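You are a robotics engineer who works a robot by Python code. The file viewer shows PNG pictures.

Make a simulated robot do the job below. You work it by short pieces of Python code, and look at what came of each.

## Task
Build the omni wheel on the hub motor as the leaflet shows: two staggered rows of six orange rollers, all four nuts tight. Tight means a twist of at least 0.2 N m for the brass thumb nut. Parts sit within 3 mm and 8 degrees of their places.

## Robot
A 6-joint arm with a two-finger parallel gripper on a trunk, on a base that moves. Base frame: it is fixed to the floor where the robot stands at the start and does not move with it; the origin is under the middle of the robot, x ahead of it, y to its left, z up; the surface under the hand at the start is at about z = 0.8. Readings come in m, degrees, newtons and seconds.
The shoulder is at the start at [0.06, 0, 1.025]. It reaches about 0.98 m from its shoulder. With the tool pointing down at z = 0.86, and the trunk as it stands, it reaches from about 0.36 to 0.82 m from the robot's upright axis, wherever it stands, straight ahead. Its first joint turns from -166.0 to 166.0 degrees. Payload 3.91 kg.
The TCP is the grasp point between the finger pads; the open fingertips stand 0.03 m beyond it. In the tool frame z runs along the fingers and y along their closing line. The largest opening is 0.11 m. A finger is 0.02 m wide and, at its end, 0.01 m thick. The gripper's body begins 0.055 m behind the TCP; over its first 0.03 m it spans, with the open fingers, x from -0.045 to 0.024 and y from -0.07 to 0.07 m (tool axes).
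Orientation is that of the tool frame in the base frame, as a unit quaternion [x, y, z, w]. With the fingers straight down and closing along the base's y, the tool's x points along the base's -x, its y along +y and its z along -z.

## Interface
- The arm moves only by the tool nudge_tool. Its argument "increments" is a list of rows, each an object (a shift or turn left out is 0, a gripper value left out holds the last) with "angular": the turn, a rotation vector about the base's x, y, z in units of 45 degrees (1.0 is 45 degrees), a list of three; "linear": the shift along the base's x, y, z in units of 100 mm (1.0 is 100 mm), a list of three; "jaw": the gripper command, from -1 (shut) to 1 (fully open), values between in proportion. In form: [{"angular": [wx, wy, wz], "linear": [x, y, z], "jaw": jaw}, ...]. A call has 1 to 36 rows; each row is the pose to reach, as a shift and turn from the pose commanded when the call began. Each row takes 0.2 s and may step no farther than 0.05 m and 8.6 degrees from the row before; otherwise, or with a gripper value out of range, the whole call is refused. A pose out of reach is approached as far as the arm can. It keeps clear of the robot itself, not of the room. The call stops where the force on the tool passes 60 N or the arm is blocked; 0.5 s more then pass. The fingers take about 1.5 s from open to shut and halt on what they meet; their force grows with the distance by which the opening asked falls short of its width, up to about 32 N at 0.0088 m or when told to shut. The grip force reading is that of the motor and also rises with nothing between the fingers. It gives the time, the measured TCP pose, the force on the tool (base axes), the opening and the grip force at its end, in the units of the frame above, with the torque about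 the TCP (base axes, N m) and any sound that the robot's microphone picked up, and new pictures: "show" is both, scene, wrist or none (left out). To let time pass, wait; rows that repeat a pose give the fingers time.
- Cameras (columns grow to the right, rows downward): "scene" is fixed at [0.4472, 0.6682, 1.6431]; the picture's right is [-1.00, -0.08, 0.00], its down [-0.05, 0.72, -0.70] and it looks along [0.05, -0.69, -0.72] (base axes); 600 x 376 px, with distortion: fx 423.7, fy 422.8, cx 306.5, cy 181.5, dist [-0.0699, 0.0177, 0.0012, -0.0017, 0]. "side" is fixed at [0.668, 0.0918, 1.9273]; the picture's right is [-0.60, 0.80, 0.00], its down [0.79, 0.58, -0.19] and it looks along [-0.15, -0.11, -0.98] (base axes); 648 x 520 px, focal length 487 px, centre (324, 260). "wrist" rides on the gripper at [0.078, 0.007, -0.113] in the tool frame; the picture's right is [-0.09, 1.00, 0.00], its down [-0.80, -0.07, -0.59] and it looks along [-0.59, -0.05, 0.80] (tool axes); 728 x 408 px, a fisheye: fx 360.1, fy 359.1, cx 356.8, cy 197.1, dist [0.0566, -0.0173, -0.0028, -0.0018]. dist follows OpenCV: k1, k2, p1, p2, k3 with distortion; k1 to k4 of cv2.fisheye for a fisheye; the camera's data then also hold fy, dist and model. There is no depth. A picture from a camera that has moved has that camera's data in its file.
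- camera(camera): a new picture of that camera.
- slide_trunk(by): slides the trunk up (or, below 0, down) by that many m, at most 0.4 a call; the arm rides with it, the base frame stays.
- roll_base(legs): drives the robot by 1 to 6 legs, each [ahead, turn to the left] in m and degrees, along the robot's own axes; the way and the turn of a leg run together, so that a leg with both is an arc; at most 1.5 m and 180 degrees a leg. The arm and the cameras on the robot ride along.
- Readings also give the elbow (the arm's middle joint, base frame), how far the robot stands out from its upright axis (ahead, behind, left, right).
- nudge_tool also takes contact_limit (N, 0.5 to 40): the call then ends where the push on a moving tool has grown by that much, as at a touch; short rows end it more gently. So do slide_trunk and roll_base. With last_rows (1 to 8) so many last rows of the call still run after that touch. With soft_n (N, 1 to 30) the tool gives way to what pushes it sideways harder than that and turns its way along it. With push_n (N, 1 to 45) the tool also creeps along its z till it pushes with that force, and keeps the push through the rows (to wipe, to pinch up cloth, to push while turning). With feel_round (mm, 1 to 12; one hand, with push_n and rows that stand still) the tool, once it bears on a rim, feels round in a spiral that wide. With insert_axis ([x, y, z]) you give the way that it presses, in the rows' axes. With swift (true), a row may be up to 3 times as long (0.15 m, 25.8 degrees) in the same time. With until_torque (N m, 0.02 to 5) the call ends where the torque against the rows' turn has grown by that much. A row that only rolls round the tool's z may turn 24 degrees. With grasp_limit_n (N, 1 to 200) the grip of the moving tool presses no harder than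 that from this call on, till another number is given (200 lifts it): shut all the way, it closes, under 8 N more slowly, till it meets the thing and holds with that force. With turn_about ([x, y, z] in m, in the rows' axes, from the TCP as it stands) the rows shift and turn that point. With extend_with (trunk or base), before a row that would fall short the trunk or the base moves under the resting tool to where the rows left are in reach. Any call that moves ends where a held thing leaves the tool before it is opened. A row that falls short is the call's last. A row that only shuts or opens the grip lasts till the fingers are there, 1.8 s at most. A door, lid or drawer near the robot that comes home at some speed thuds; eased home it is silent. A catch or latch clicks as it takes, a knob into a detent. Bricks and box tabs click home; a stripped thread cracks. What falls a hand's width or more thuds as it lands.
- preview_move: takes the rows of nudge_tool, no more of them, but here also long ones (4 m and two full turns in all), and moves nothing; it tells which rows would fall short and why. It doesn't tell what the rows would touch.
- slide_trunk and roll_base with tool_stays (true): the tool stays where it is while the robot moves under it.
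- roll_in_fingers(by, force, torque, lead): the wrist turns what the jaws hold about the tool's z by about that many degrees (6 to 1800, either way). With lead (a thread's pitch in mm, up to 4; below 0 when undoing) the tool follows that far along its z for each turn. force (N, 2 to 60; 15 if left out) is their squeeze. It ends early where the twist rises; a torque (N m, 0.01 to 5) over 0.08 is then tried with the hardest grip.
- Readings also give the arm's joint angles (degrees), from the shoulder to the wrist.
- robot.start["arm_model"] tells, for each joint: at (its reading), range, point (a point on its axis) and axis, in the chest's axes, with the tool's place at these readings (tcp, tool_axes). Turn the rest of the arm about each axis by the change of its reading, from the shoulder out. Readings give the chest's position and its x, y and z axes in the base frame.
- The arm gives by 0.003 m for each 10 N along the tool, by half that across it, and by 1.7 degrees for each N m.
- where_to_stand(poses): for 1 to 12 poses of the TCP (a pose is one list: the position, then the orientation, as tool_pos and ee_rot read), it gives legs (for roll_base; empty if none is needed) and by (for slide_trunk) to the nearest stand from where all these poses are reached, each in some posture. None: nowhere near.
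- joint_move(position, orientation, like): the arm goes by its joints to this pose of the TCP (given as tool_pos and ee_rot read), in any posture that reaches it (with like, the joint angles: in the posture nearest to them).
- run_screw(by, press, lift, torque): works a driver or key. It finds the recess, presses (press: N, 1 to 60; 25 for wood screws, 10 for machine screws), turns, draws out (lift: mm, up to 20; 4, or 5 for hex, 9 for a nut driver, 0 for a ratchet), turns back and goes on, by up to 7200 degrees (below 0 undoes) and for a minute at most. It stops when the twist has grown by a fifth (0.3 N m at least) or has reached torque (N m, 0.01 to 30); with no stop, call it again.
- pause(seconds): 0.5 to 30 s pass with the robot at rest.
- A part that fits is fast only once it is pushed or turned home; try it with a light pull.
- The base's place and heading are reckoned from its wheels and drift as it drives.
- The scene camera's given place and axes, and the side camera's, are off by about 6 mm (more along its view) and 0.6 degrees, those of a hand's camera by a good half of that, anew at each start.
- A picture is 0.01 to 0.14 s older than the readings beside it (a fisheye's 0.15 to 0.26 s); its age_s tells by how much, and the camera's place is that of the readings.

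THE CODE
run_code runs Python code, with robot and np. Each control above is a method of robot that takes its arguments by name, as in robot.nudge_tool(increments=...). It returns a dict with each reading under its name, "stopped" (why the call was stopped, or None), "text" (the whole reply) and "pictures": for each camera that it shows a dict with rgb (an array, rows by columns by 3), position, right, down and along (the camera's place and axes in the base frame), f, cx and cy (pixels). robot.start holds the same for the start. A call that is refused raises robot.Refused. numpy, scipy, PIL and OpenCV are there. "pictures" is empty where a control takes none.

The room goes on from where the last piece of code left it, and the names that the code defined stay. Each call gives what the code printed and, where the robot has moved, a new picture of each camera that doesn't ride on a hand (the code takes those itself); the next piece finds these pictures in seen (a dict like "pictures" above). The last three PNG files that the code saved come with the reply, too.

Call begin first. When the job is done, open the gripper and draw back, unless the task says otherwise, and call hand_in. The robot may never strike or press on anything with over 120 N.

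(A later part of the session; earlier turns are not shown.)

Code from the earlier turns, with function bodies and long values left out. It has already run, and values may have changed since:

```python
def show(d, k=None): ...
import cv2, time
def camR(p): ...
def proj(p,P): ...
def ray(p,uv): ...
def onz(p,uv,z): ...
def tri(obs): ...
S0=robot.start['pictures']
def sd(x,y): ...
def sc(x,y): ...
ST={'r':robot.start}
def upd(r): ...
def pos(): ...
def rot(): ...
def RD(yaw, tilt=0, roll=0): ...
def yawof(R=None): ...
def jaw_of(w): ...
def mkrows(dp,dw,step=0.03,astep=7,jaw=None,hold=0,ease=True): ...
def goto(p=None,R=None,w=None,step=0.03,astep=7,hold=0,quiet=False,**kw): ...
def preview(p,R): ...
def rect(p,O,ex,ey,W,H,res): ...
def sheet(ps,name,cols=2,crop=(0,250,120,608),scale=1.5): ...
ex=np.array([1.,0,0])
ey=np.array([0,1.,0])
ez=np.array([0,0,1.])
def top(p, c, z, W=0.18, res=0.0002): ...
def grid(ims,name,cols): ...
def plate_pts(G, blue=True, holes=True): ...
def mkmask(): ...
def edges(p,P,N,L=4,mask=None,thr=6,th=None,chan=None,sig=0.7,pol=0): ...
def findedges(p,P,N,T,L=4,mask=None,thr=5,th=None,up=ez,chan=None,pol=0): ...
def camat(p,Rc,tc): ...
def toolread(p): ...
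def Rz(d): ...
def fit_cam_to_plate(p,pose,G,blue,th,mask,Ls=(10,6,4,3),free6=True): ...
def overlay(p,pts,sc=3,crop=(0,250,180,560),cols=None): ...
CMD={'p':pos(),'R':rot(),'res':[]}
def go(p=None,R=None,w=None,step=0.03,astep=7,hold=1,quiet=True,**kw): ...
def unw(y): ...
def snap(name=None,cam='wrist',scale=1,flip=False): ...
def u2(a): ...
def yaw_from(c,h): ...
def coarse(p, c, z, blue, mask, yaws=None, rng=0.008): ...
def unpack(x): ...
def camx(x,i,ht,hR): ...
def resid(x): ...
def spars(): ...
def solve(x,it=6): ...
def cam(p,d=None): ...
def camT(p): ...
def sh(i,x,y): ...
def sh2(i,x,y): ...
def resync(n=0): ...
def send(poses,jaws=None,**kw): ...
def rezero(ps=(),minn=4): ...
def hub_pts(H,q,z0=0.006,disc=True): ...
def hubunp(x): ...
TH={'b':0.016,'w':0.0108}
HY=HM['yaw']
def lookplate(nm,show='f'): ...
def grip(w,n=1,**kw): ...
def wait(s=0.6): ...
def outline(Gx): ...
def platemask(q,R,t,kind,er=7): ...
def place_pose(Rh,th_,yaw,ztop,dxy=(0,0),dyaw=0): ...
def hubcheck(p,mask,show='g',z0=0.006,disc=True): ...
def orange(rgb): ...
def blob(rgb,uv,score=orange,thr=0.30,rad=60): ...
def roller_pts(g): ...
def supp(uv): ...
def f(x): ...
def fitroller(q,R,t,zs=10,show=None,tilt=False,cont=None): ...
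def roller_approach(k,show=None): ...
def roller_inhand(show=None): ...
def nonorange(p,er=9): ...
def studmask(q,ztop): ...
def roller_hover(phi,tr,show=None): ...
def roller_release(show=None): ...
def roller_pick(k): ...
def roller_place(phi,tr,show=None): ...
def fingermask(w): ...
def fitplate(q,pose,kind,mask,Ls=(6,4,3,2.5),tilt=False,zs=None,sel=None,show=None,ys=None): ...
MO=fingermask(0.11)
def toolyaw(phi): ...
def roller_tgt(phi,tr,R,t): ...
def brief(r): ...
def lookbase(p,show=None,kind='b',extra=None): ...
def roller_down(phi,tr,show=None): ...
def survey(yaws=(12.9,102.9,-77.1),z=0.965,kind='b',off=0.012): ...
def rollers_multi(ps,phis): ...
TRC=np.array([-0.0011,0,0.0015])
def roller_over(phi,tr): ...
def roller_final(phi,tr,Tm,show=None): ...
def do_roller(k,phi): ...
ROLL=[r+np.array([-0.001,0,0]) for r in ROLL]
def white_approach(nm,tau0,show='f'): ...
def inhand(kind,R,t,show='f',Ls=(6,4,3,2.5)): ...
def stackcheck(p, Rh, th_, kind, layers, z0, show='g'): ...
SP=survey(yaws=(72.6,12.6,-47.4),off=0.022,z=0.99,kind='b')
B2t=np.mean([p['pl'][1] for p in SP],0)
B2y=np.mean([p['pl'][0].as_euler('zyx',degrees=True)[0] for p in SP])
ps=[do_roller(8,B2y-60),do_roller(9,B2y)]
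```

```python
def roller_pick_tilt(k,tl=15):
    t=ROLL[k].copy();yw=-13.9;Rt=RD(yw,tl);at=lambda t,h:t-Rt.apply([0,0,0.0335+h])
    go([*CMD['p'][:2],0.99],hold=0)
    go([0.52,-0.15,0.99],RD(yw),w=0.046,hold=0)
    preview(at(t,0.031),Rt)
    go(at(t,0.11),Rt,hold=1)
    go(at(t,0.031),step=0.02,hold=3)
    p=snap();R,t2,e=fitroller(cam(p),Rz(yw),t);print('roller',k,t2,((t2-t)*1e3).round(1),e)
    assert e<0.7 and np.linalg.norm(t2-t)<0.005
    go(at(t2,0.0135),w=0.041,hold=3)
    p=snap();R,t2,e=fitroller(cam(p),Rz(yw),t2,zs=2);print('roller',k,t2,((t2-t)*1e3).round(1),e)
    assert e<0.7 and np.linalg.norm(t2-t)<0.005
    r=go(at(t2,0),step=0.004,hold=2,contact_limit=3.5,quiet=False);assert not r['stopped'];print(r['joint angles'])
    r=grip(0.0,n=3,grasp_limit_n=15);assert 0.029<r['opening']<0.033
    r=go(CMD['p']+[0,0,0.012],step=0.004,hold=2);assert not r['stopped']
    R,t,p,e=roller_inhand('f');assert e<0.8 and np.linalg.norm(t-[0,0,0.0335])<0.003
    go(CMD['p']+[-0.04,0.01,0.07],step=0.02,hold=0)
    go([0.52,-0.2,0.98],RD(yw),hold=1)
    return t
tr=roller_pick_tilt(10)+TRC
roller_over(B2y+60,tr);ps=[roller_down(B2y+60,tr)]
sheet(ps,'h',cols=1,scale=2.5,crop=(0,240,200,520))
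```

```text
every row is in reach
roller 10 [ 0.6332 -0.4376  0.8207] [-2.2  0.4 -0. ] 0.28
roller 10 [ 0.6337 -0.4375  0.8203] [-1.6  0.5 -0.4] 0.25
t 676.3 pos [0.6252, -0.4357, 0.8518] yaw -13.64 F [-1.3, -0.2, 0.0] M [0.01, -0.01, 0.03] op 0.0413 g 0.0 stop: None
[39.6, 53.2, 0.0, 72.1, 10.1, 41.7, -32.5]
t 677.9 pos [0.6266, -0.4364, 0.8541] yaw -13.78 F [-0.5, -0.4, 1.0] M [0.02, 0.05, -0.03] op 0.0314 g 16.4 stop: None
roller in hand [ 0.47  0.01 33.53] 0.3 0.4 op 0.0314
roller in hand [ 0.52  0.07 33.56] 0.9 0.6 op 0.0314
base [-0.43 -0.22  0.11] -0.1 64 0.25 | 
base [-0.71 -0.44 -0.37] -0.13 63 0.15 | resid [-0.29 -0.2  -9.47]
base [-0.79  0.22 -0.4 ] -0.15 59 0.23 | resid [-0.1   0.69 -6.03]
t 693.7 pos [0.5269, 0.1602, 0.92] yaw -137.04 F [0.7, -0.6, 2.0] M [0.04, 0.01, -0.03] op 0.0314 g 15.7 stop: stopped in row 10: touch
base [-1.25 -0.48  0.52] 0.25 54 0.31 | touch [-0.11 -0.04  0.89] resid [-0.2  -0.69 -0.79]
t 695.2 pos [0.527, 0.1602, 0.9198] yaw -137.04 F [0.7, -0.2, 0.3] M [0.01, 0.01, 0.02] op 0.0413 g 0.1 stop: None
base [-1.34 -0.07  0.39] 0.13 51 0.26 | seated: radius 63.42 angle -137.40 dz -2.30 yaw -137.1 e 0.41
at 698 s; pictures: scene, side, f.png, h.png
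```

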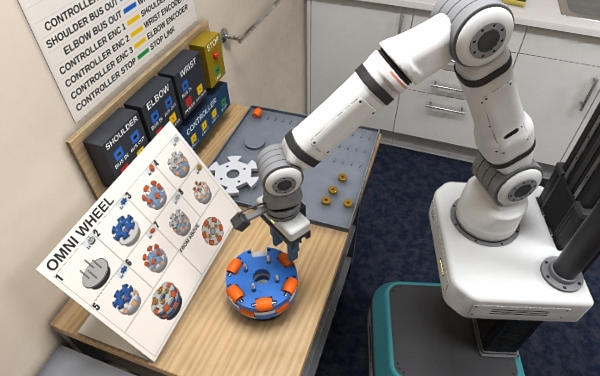

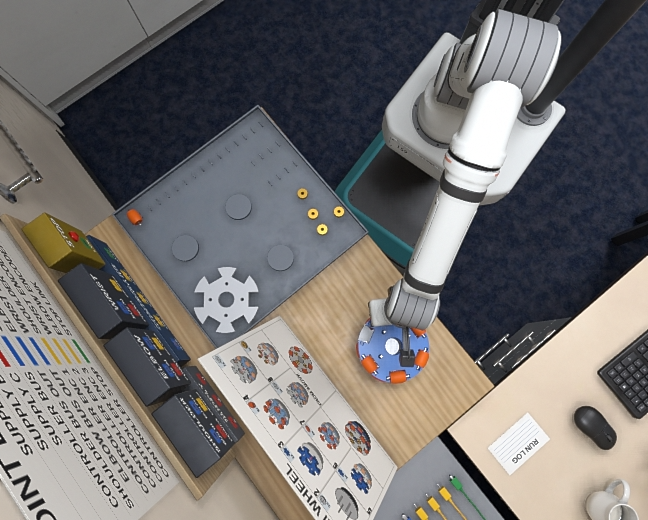

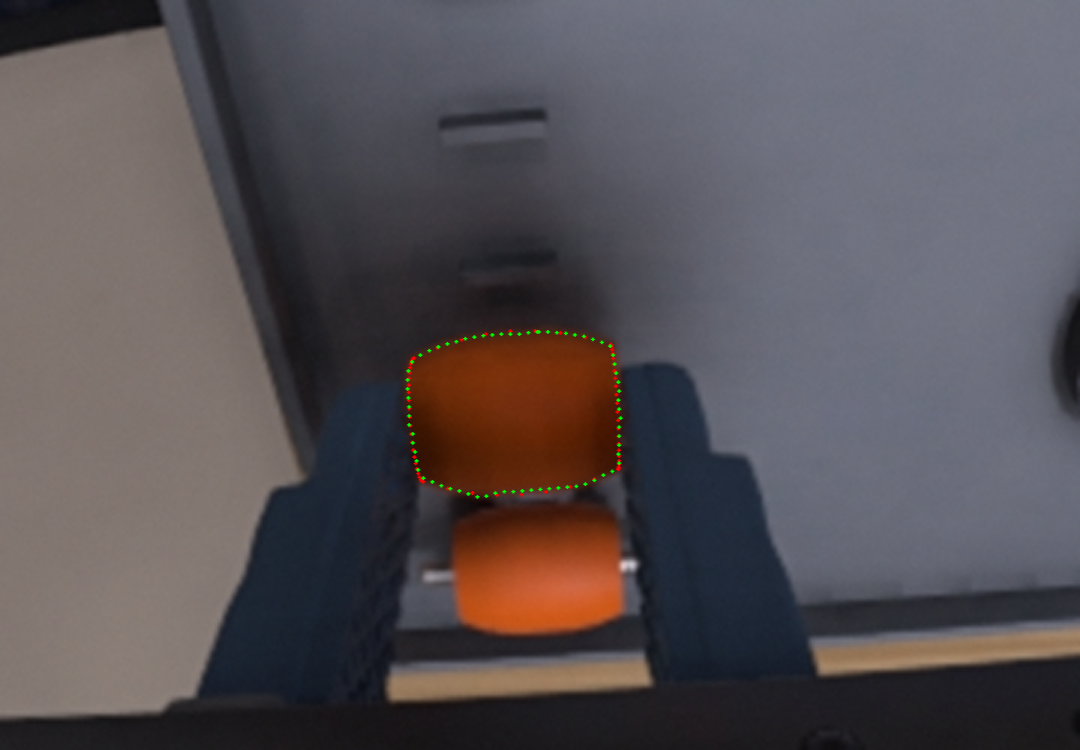

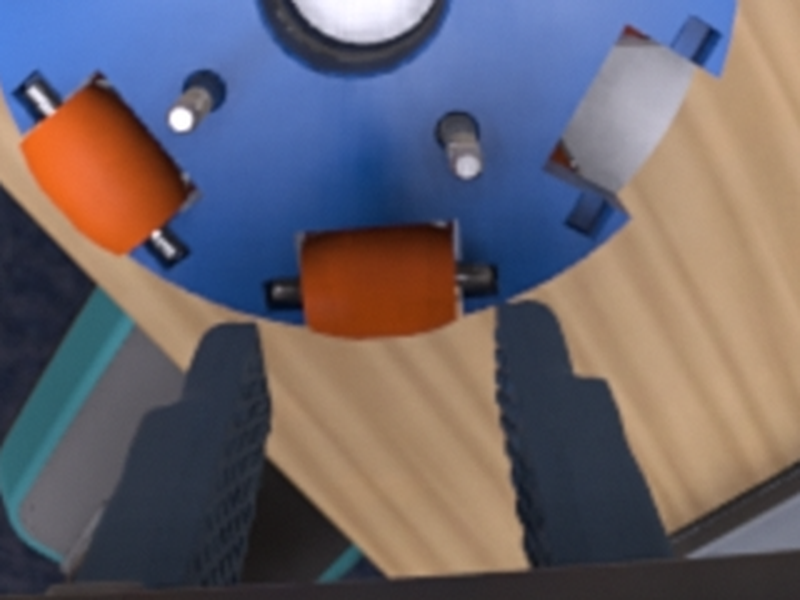

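```python
ROLL[11]=ROLL[11]+np.array([-0.002,0,0])
tr=roller_pick_tilt(11,17)+TRC
roller_over(B2y+120,tr);ps=[roller_down(B2y+120,tr)]
SP=survey(yaws=(-77.2,-17.2,42.8,102.8),off=0.022,z=0.997)
sheet(SP[:4],'h',cols=2,scale=2.5,crop=(0,240,200,520))
```

```text
every row is in reach
roller 11 [ 0.6858 -0.4513  0.8207] [ 1.9 -1.   0.1] 0.29
roller 11 [ 0.6854 -0.4505  0.821 ] [ 1.5 -0.2  0.4] 0.24
t 709.1 pos [0.6758, -0.4489, 0.8532] yaw -13.92 F [-0.6, 0.4, -0.3] M [0.02, 0.01, 0.01] op 0.0414 g 0.1 stop: None
[37.9, 60.0, 0.0, 58.4, 9.5, 46.6, -29.8]
t 710.7 pos [0.6755, -0.4491, 0.8527] yaw -13.92 F [0.6, 0.4, 0.1] M [0.01, 0.04, 0.03] op 0.0311 g 12.9 stop: None
roller in hand [ 1.15  0.04 33.48] 1.0 0.34 op 0.0311
roller in hand [ 1.38  0.09 33.5 ] 0.3 0.66 op 0.0311
base [-0.79  0.46  0.41] 0.02 48 0.24 | 
base [-0.71  0.62  1.63] 0.02 49 0.34 | resid [ 0.09  0.16 -7.78]
base [-0.74  0.1   1.44] -0.0 41 0.23 | resid [-0.05 -0.53 -6.19]
t 726.3 pos [0.5882, 0.1415, 0.9173] yaw -77.34 F [-0.4, -0.4, 0.3] M [0.03, 0.04, -0.02] op 0.0311 g 12.9 stop: stopped in row 12: touch
base [-1.01  1.03  0.23] -0.01 38 0.18 | touch [ 0.13 -0.22  0.99] resid [-0.32  0.67  1.56]
t 727.8 pos [0.5883, 0.1415, 0.917] yaw -77.34 F [0.9, 0.0, 0.0] M [-0.01, -0.01, 0.03] op 0.0415 g 0.0 stop: None
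base [-0.78  0.48  0.04] -0.0 36 0.15 | seated: radius 64.31 angle -77.13 dz -2.63 yaw -77.9 e 0.34
rezero 12 [ 0.71 -0.58  0.43] [ 0.09 -0.22  0.1 ]
[0.5733 0.2036 0.8858] 163.16 72 0.15
[0.5738 0.2038 0.8859] 162.56 74 0.15
[0.5741 0.204  0.8856] 163.35 71 0.14
[0.574  0.2047 0.8859] 161.52 72 0.11
at 741 s; pictures: scene, side, f.png, h.png
```

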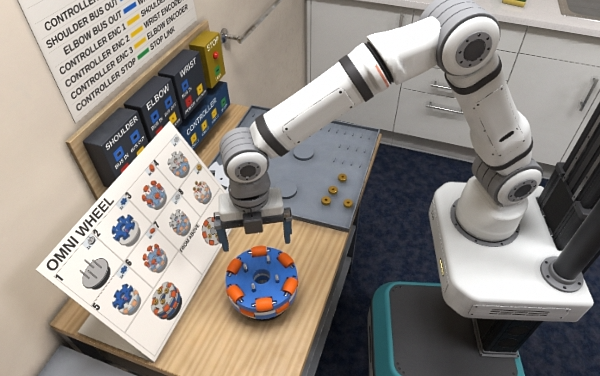

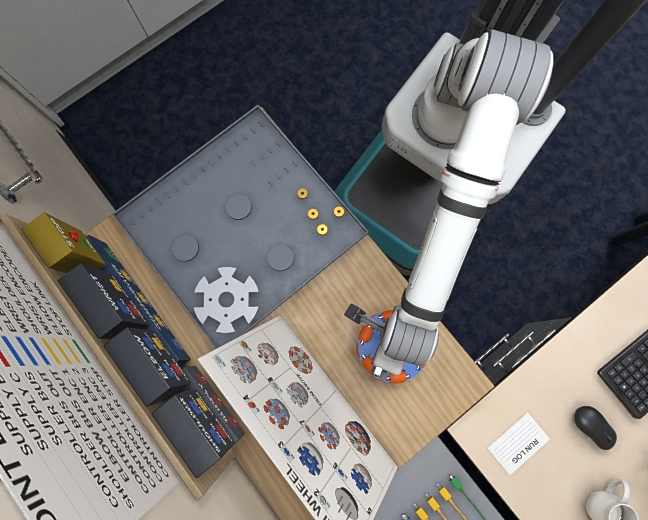

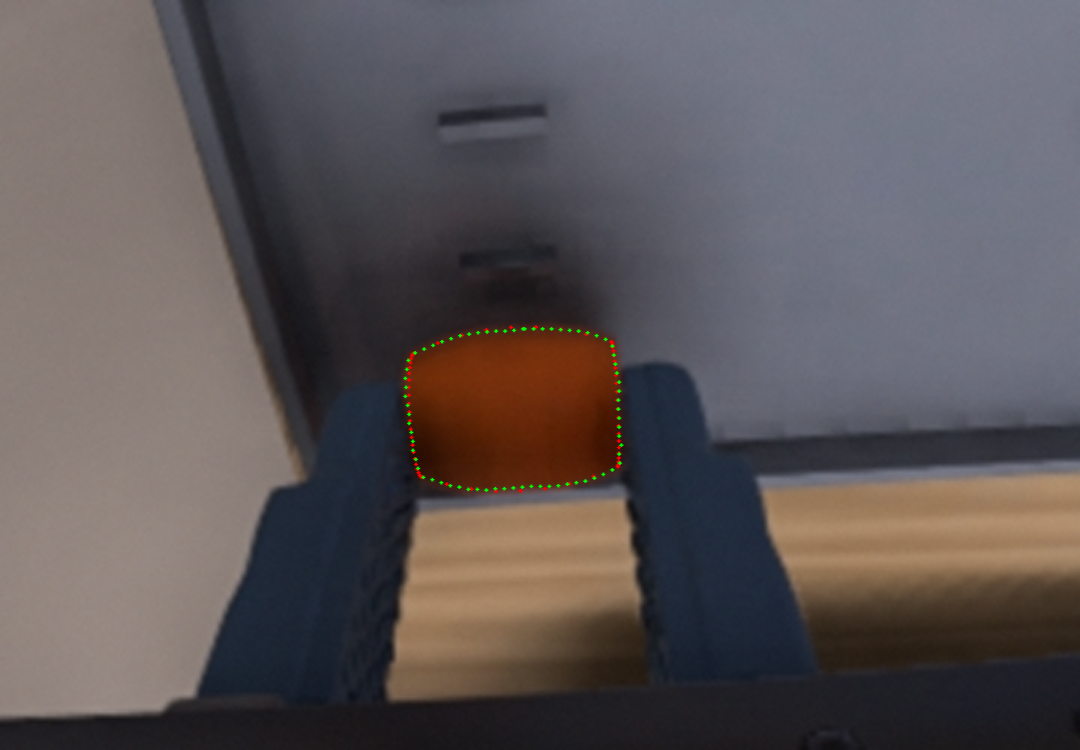

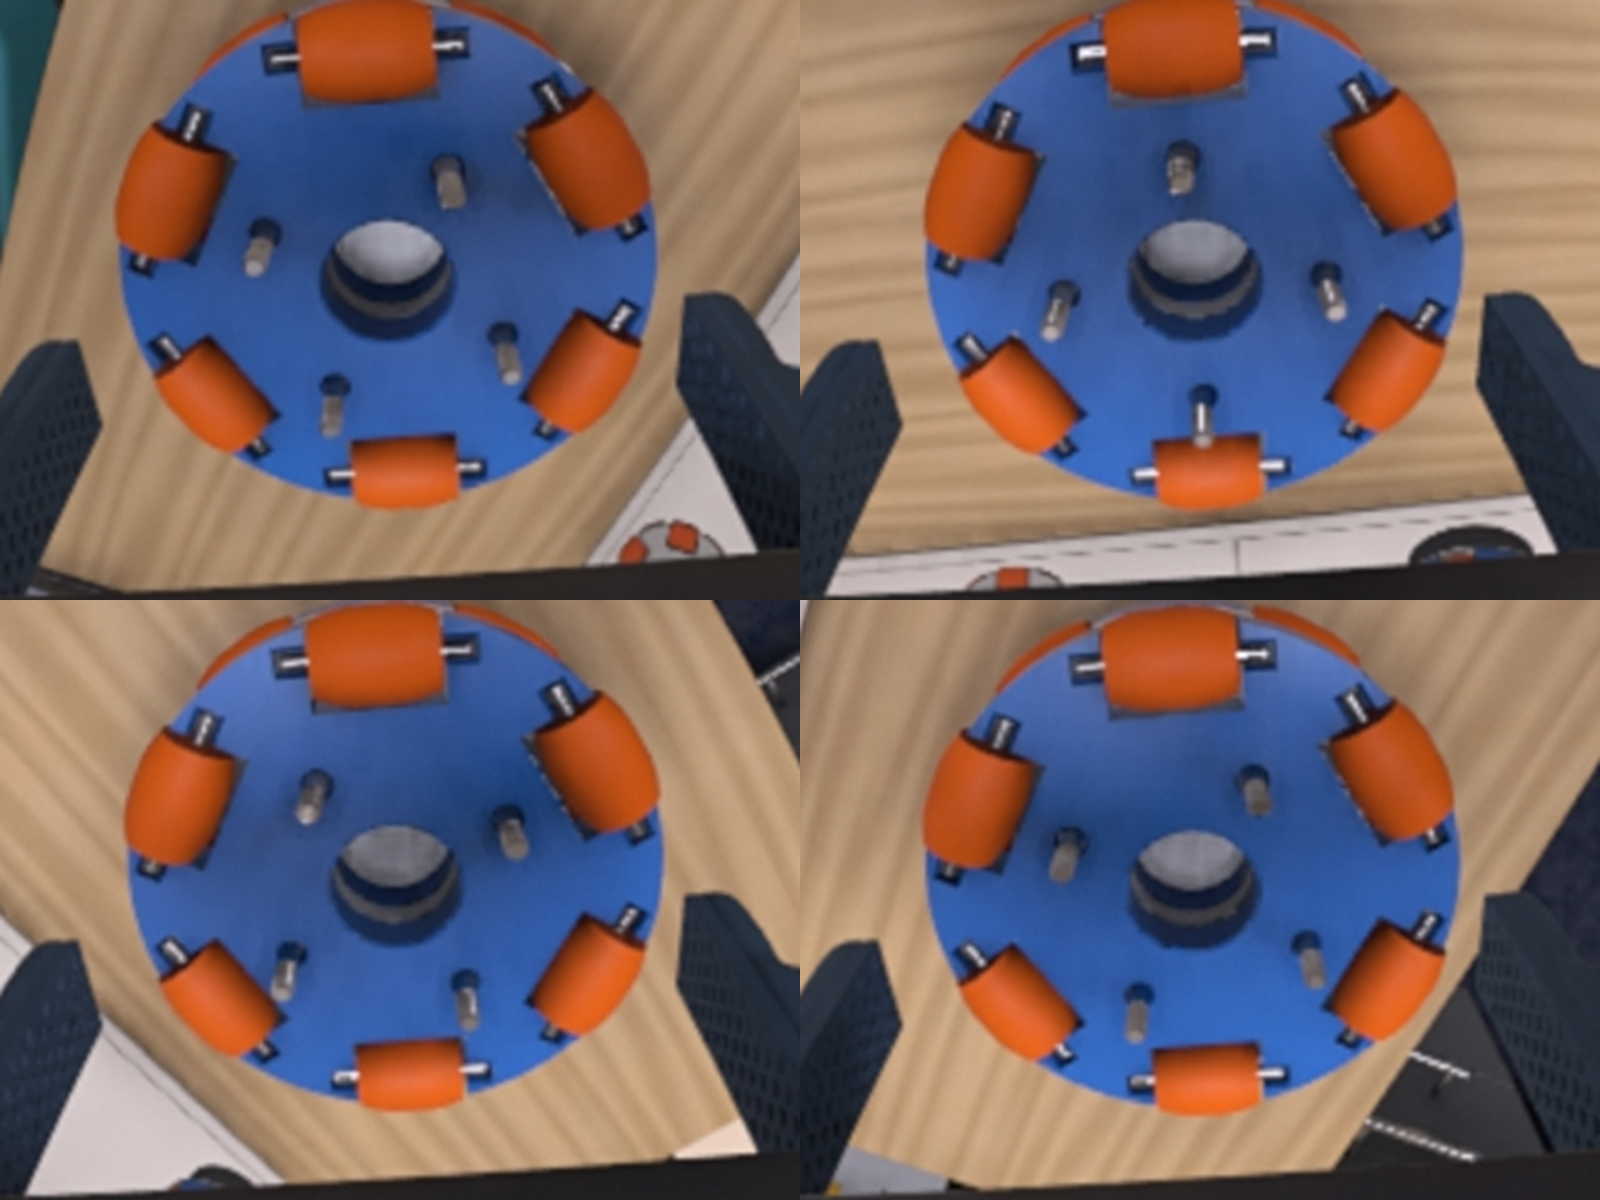

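```python
B2=dict(R=Rz(162.8),t=np.array([0.5738,0.2039,0.8859]))
t,y=white_approach('w2',217.3)
assert not ST['r']['stopped']
Rh=CMD['R'].inv()*Rz(y);th_=CMD['R'].inv().apply(t-CMD['p'])
r=grip(0.0,n=4,grasp_limit_n=200);assert abs(r['opening']-0.0585)<0.002
Rh,th_,p=inhand('w',Rh,th_,None)
go(CMD['p']+[0,0,0.01],step=0.002,hold=2,quiet=False)
print(wait(1.0))
Rh,th_,p=inhand('w',Rh,th_)
```

```text
w2 [ 0.7086 -0.1548  0.8284] 127.34 176 0.21
w2 [ 0.7089 -0.1548  0.8276] 127.4 171 0.25
t 751.0 pos [0.6739, -0.1824, 0.8489] yaw -52.62 F [-0.2, -0.4, -0.1] M [0.0, -0.03, 0.01] op 0.072 g 0.0 stop: None
w2 [ 0.7087 -0.1545  0.8276] 127.44 166 0.3
t 752.4 pos [0.6734, -0.1826, 0.8488] yaw -52.62 F [0.2, 0.7, 0.6] M [-0.07, 0.04, -0.02] op 0.0583 g 31.7 stop: None
in hand [-0.13 45.06 20.04] yaw 179.79 tilt [ 0.13 -0.1 ] 108 0.21
t 754.1 pos [0.6738, -0.1836, 0.8573] yaw -52.62 F [0.0, 0.6, -1.2] M [-0.04, 0.07, 0.0] op 0.0583 g 31.6 stop: None
[ 0.01 -0.01 -1.74]
in hand [-0.16 45.06 20.11] yaw 179.82 tilt [ 0.11 -0.19] 104 0.19
at 755 s; pictures: scene, side, f.png
```

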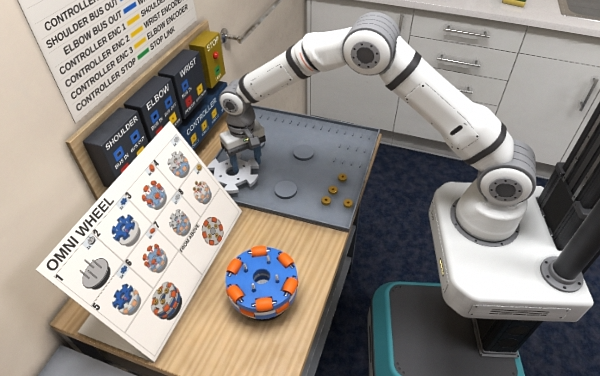

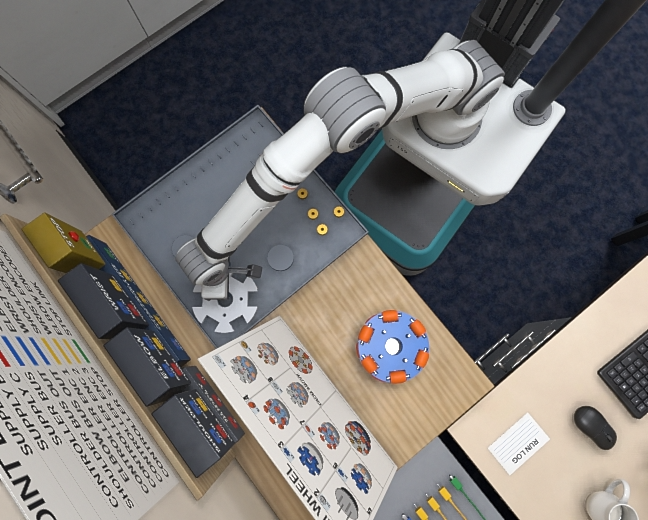

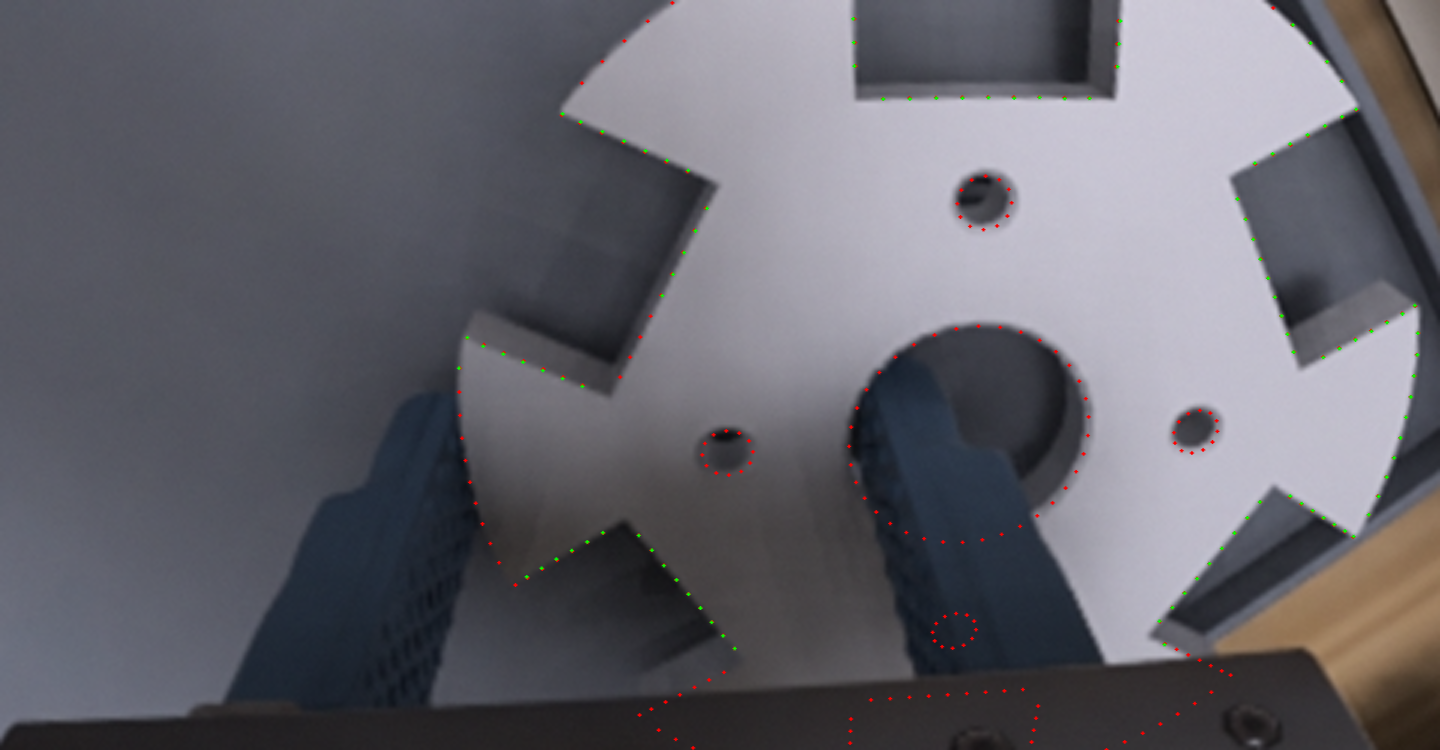

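```python
go(CMD['p']+[0,0,0.015],step=0.005,hold=0)
go([0.56,-0.19,0.91],step=0.015,hold=0)
go([0.51,-0.12,0.995],RD(-30),step=0.02,astep=5,hold=0)
tp,tR=place_pose(Rh,th_,HY+180,0.9096+TH['w']+0.005);print(tp,yawof(tR))
go([tp[0],tp[1],0.995],tR,step=0.02,astep=5,hold=2)
Rh,th_,p=inhand('w',Rh,th_,show=None)
tp,tR=place_pose(Rh,th_,HY+180,0.9096+TH['w']+0.005)
go(tp+[0,0,0.015],tR,step=0.01,hold=3,quiet=False)
Rh,th_,p=inhand('w',Rh,th_,show=None)
o1=stackcheck(p,Rh,th_,'w',[('b',B2['R'],B2['t'])],0.048,None)
go(tp,tR,step=0.005,hold=3,quiet=False)
Rh,th_,p=inhand('w',Rh,th_,show=None)
o2=stackcheck(p,Rh,th_,'w',[('b',B2['R'],B2['t'])],0.048)
```

```text
[0.5602 0.1604 0.9455] -17.200768988116867
in hand [-0.24 45.12 20.38] yaw 179.8 tilt [ 0.22 -0.32] 103 0.2
t 765.4 pos [0.5589, 0.1602, 0.961] yaw -17.36 F [-0.2, 0.9, -1.7] M [-0.06, 0.04, -0.04] op 0.0582 g 31.8 stop: None
in hand [-0.22 45.15 20.25] yaw 179.78 tilt [ 0.13 -0.18] 106 0.2
tool dev [-0.26 -0.7   0.07 -0.05  0.02  0.  ] n [0, 10] sd [0.37 0.3  0.39] | plate off hub [-0.28 -0.68 98.1 ] yaw -0.02
t 766.9 pos [0.5612, 0.1588, 0.9454] yaw -17.36 F [0.2, -0.2, -1.4] M [-0.05, 0.01, 0.01] op 0.0582 g 31.9 stop: None
in hand [-0.22 45.16 20.1 ] yaw 179.82 tilt [ 0.07 -0.04] 109 0.2
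tool dev [ 0.19 -0.07 -0.11 -0.04 -0.01 -0.01] n [0, 15] sd [0.22 0.25 0.4 ] | plate off hub [ 0.18 -0.05 83.09] yaw 0.01
at 767 s; pictures: scene, side, g.png
```

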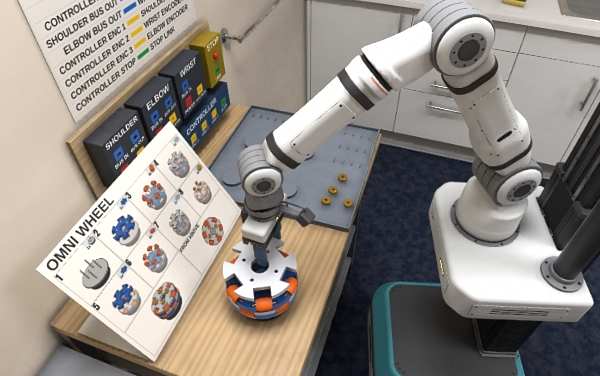

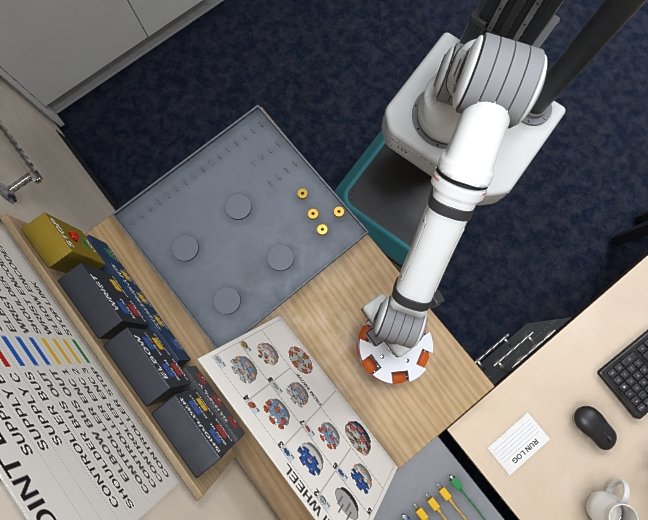

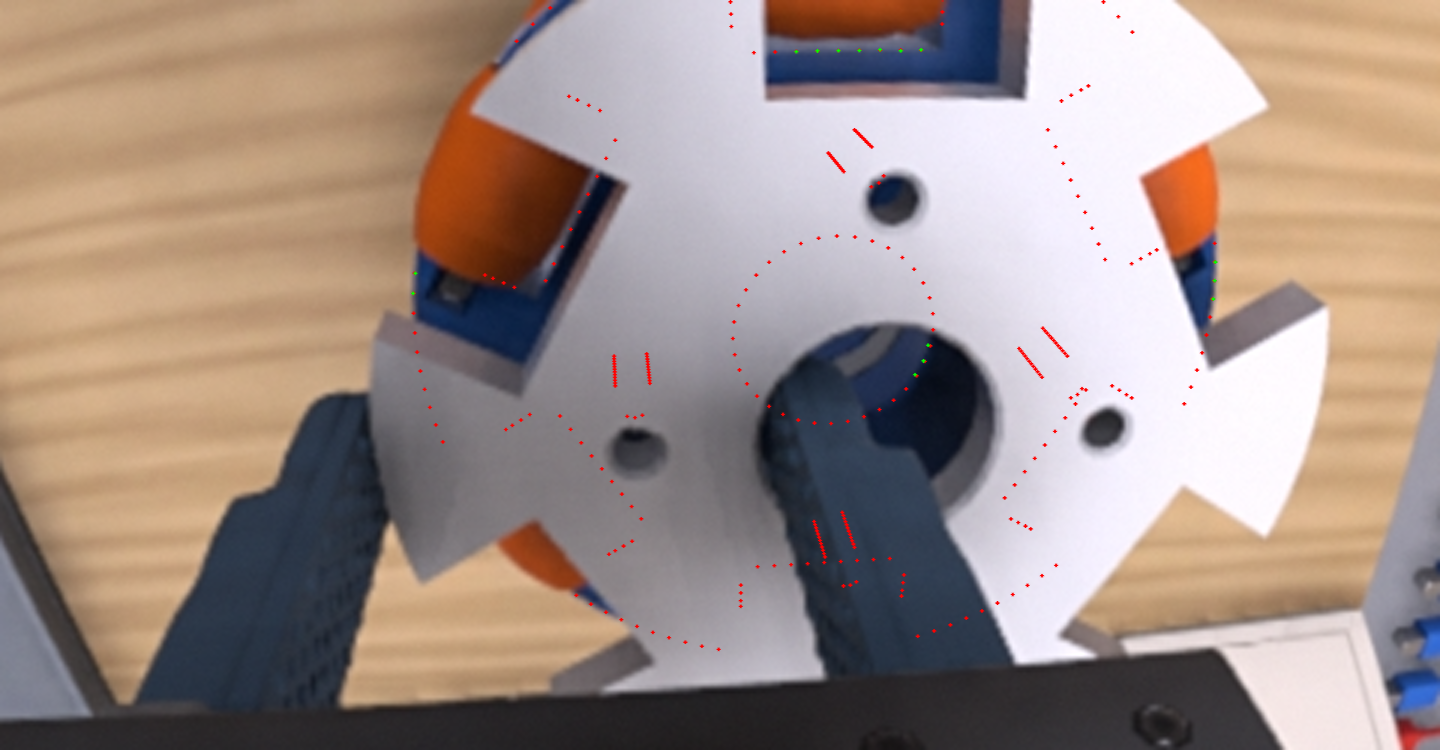

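```python
r=go(tp-ez*0.012,step=0.001,hold=1,contact_limit=3.5,quiet=False)
print(wait())
zseat=B2['t'][2]+TH['w']+th_[2]
if not r['stopped']:
    r=go([tp[0],tp[1],zseat-0.004],step=0.001,hold=1,contact_limit=4,quiet=False)
    print(wait(),CMD['p'],zseat)
Rh,th_,p=inhand('w',Rh,th_,show=None)
p=snap('w',scale=2)
```

```text
t 769.9 pos [0.5609, 0.1598, 0.9349] yaw -17.36 F [0.4, 0.3, -1.8] M [-0.09, 0.06, -0.02] op 0.0582 g 31.8 stop: None
[-0.12 -0.04 -1.58]
t 774.9 pos [0.5616, 0.1592, 0.9171] yaw -17.36 F [-0.1, -0.4, -1.3] M [-0.07, 0.02, 0.02] op 0.0582 g 31.9 stop: stopped in row 19: touch
[ 0.01 -0.23 -1.28] [0.5602 0.1603 0.9171] 0.9167974619397352
in hand [-0.17 45.14 20.04] yaw 179.78 tilt [ 0.17 -0.02] 109 0.17
at 775 s; pictures: scene, side, w.png
```

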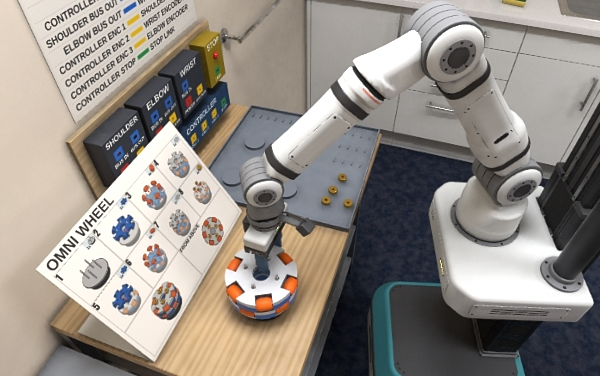

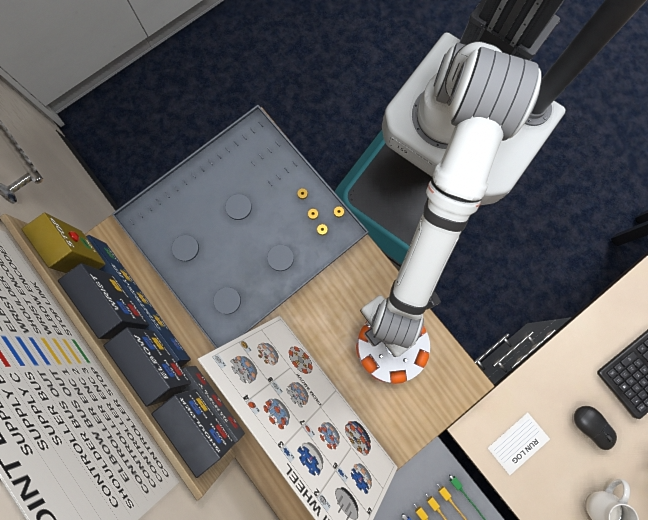

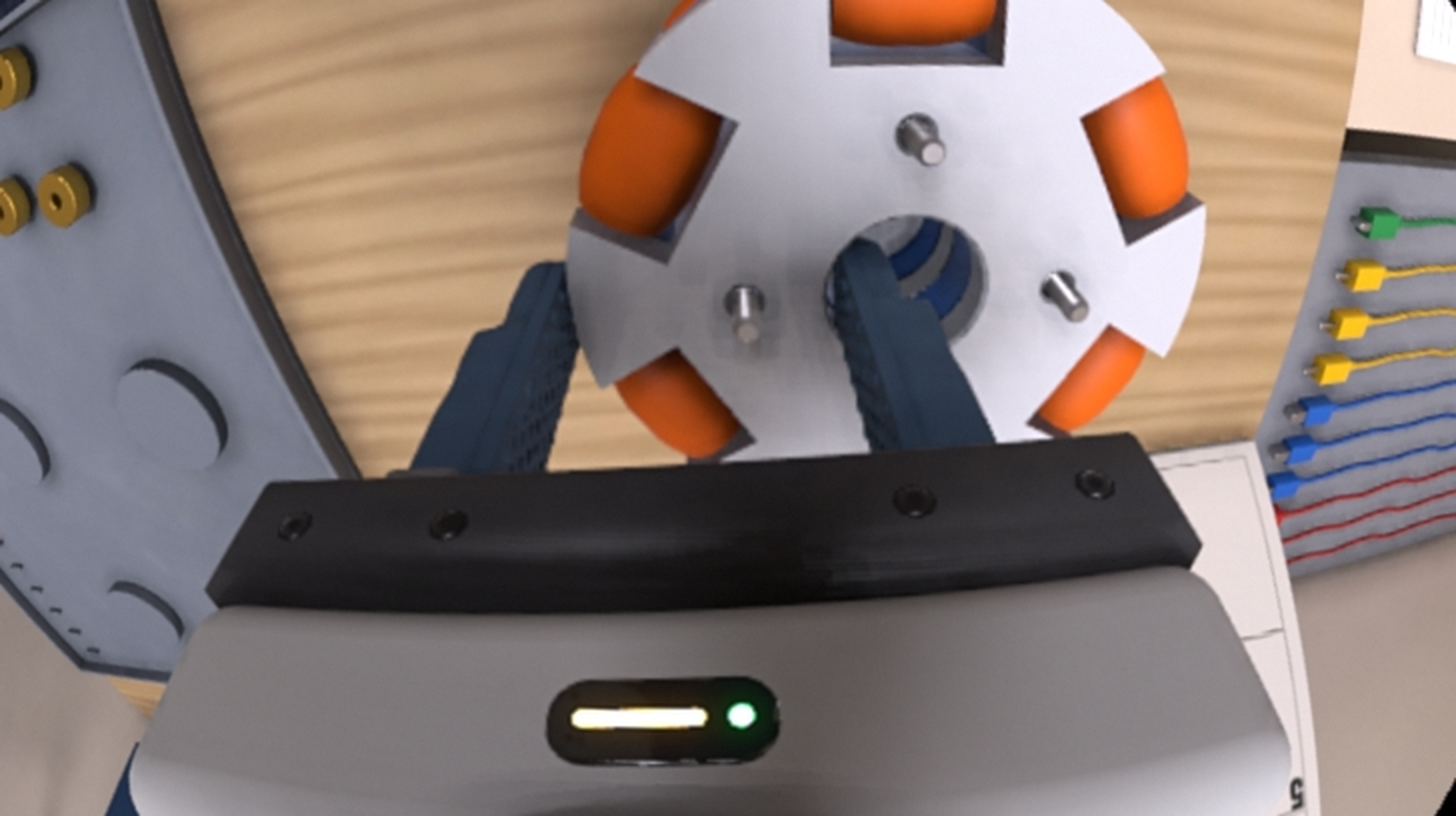

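```python
grip(0.071,n=3)
go(CMD['p']+ez*0.016,step=0.004,hold=0)
go([*CMD['p'][:2],0.99],step=0.02,hold=1)
BASE=dict(R=Rz(162.62),t=np.array([0.5738,0.2034,0.8859+0.0108]))
SP=survey(yaws=(-17.4,-62.4,-107.4,27.6,72.6,117.6),off=0.012,z=0.985,kind='w')
for p in SP:
    q=cam(p);R,t,n,e=fitplate(q,p['pl'],'w',MO&studmask(q,0.897),Ls=(3,2.5),tilt=True,sel=lambda P,K:K<3);print(t,R.as_euler('zyx',degrees=True),n,e);p['pl6']=(R,t)
sheet(SP[:4],'h',cols=2,scale=2.5,crop=(0,240,200,520))
```

```text
t 776.4 pos [0.5617, 0.1593, 0.9169] yaw -17.36 F [0.1, -0.5, -0.2] M [0.03, 0.02, 0.01] op 0.0711 g 0.0 stop: None
rezero 15 [-0.3  -0.29  0.74] [0.03 0.12 0.05]
[0.5741 0.2031 0.8967] 162.3 88 0.15
[0.5739 0.2025 0.8979] 162.33 86 0.16
[0.5732 0.2031 0.8978] 162.36 86 0.18
[0.5739 0.2027 0.8978] 162.45 87 0.22
[0.5729 0.2025 0.8974] 162.58 86 0.18
[0.574  0.2025 0.8975] 162.22 80 0.21
[0.5741 0.203  0.8968] [162.2926  -0.0439   0.0462] 142 0.1
[0.5738 0.2025 0.8981] [162.456   -0.1677   0.0623] 146 0.11
[0.5732 0.2031 0.8979] [162.4293   0.034    0.0562] 164 0.11
[0.5739 0.2027 0.8979] [162.3713  -0.1378  -0.2157] 157 0.11
[0.5729 0.2026 0.8976] [162.3458  -0.1811  -0.2582] 162 0.12
[0.5739 0.2025 0.8977] [162.2208  -0.1855  -0.0702] 145 0.13
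at 794 s; pictures: scene, side, h.png
```

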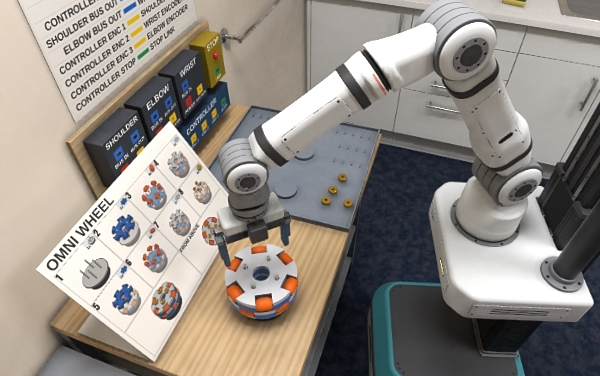

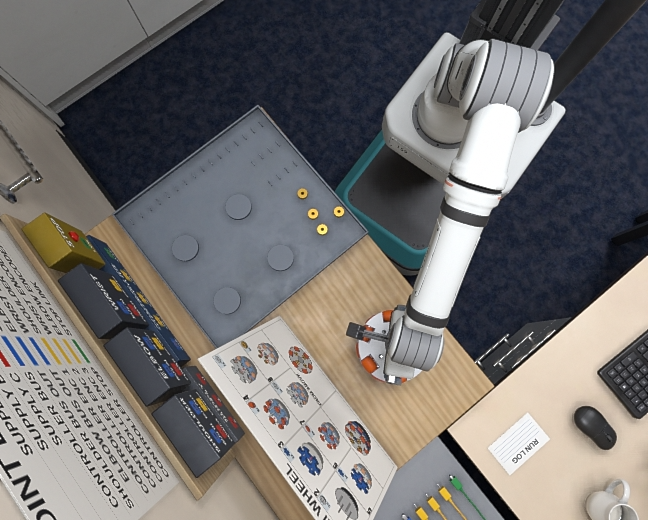

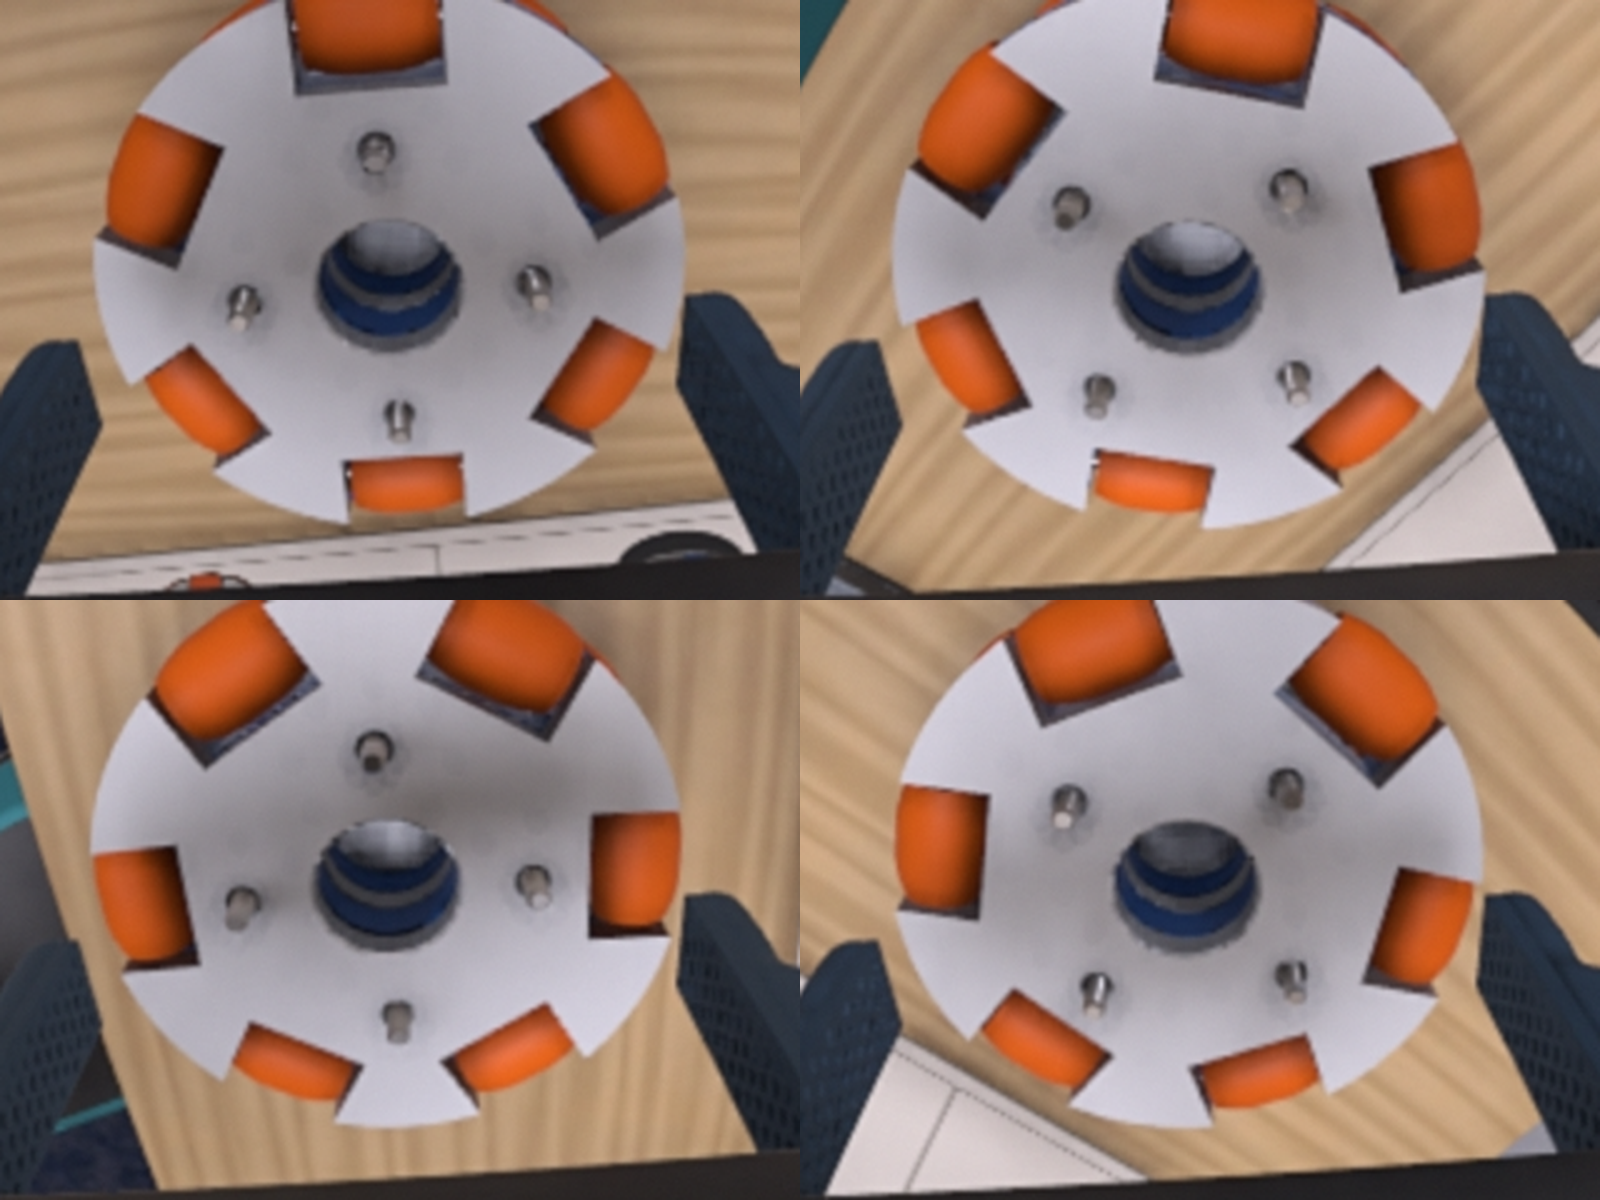

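```python
W2=dict(R=Rz(162.36),t=np.array([0.5737,0.2027,0.8975]));BASE=W2
rows=[]
for k in range(4):
    ims=[]
    for p in SP:
        R,t=p['pl6'];c=t+R.apply(u2(90*k)*0.036+ez*0.0121);a=R.apply(ex);b=R.apply(ey)
        im=rect(cam(p),c-a*0.008+b*0.008,a,-b,0.016,0.016,0.00008);ims.append(im)
    ims.append(np.mean(ims,0).astype(np.uint8));ims=[i.copy() for i in ims]
    for im in ims: cv2.circle(im,(100,100),28,(255,0,0),1);cv2.circle(im,(100,100),1,(255,0,0),1)
    rows+=ims
grid(rows,'t',7)
go([*CMD['p'][:2],0.99],hold=0)
NP=[]
for yaw in(76,-14,-104):
    R=RD(yaw);go(np.array([0.42,-0.11,0.99 if yaw==76 else 0.91])+R.apply([0.01,0,0]),R,hold=0);go(np.array([0.42,-0.11,0.91])+R.apply([0.01,0,0]),R,hold=3);NP.append(snap())
sheet(NP,'h',cols=2,scale=2,crop=(0,240,150,570))
```

```text
at 807 s; pictures: scene, side, t.png, h.png
```

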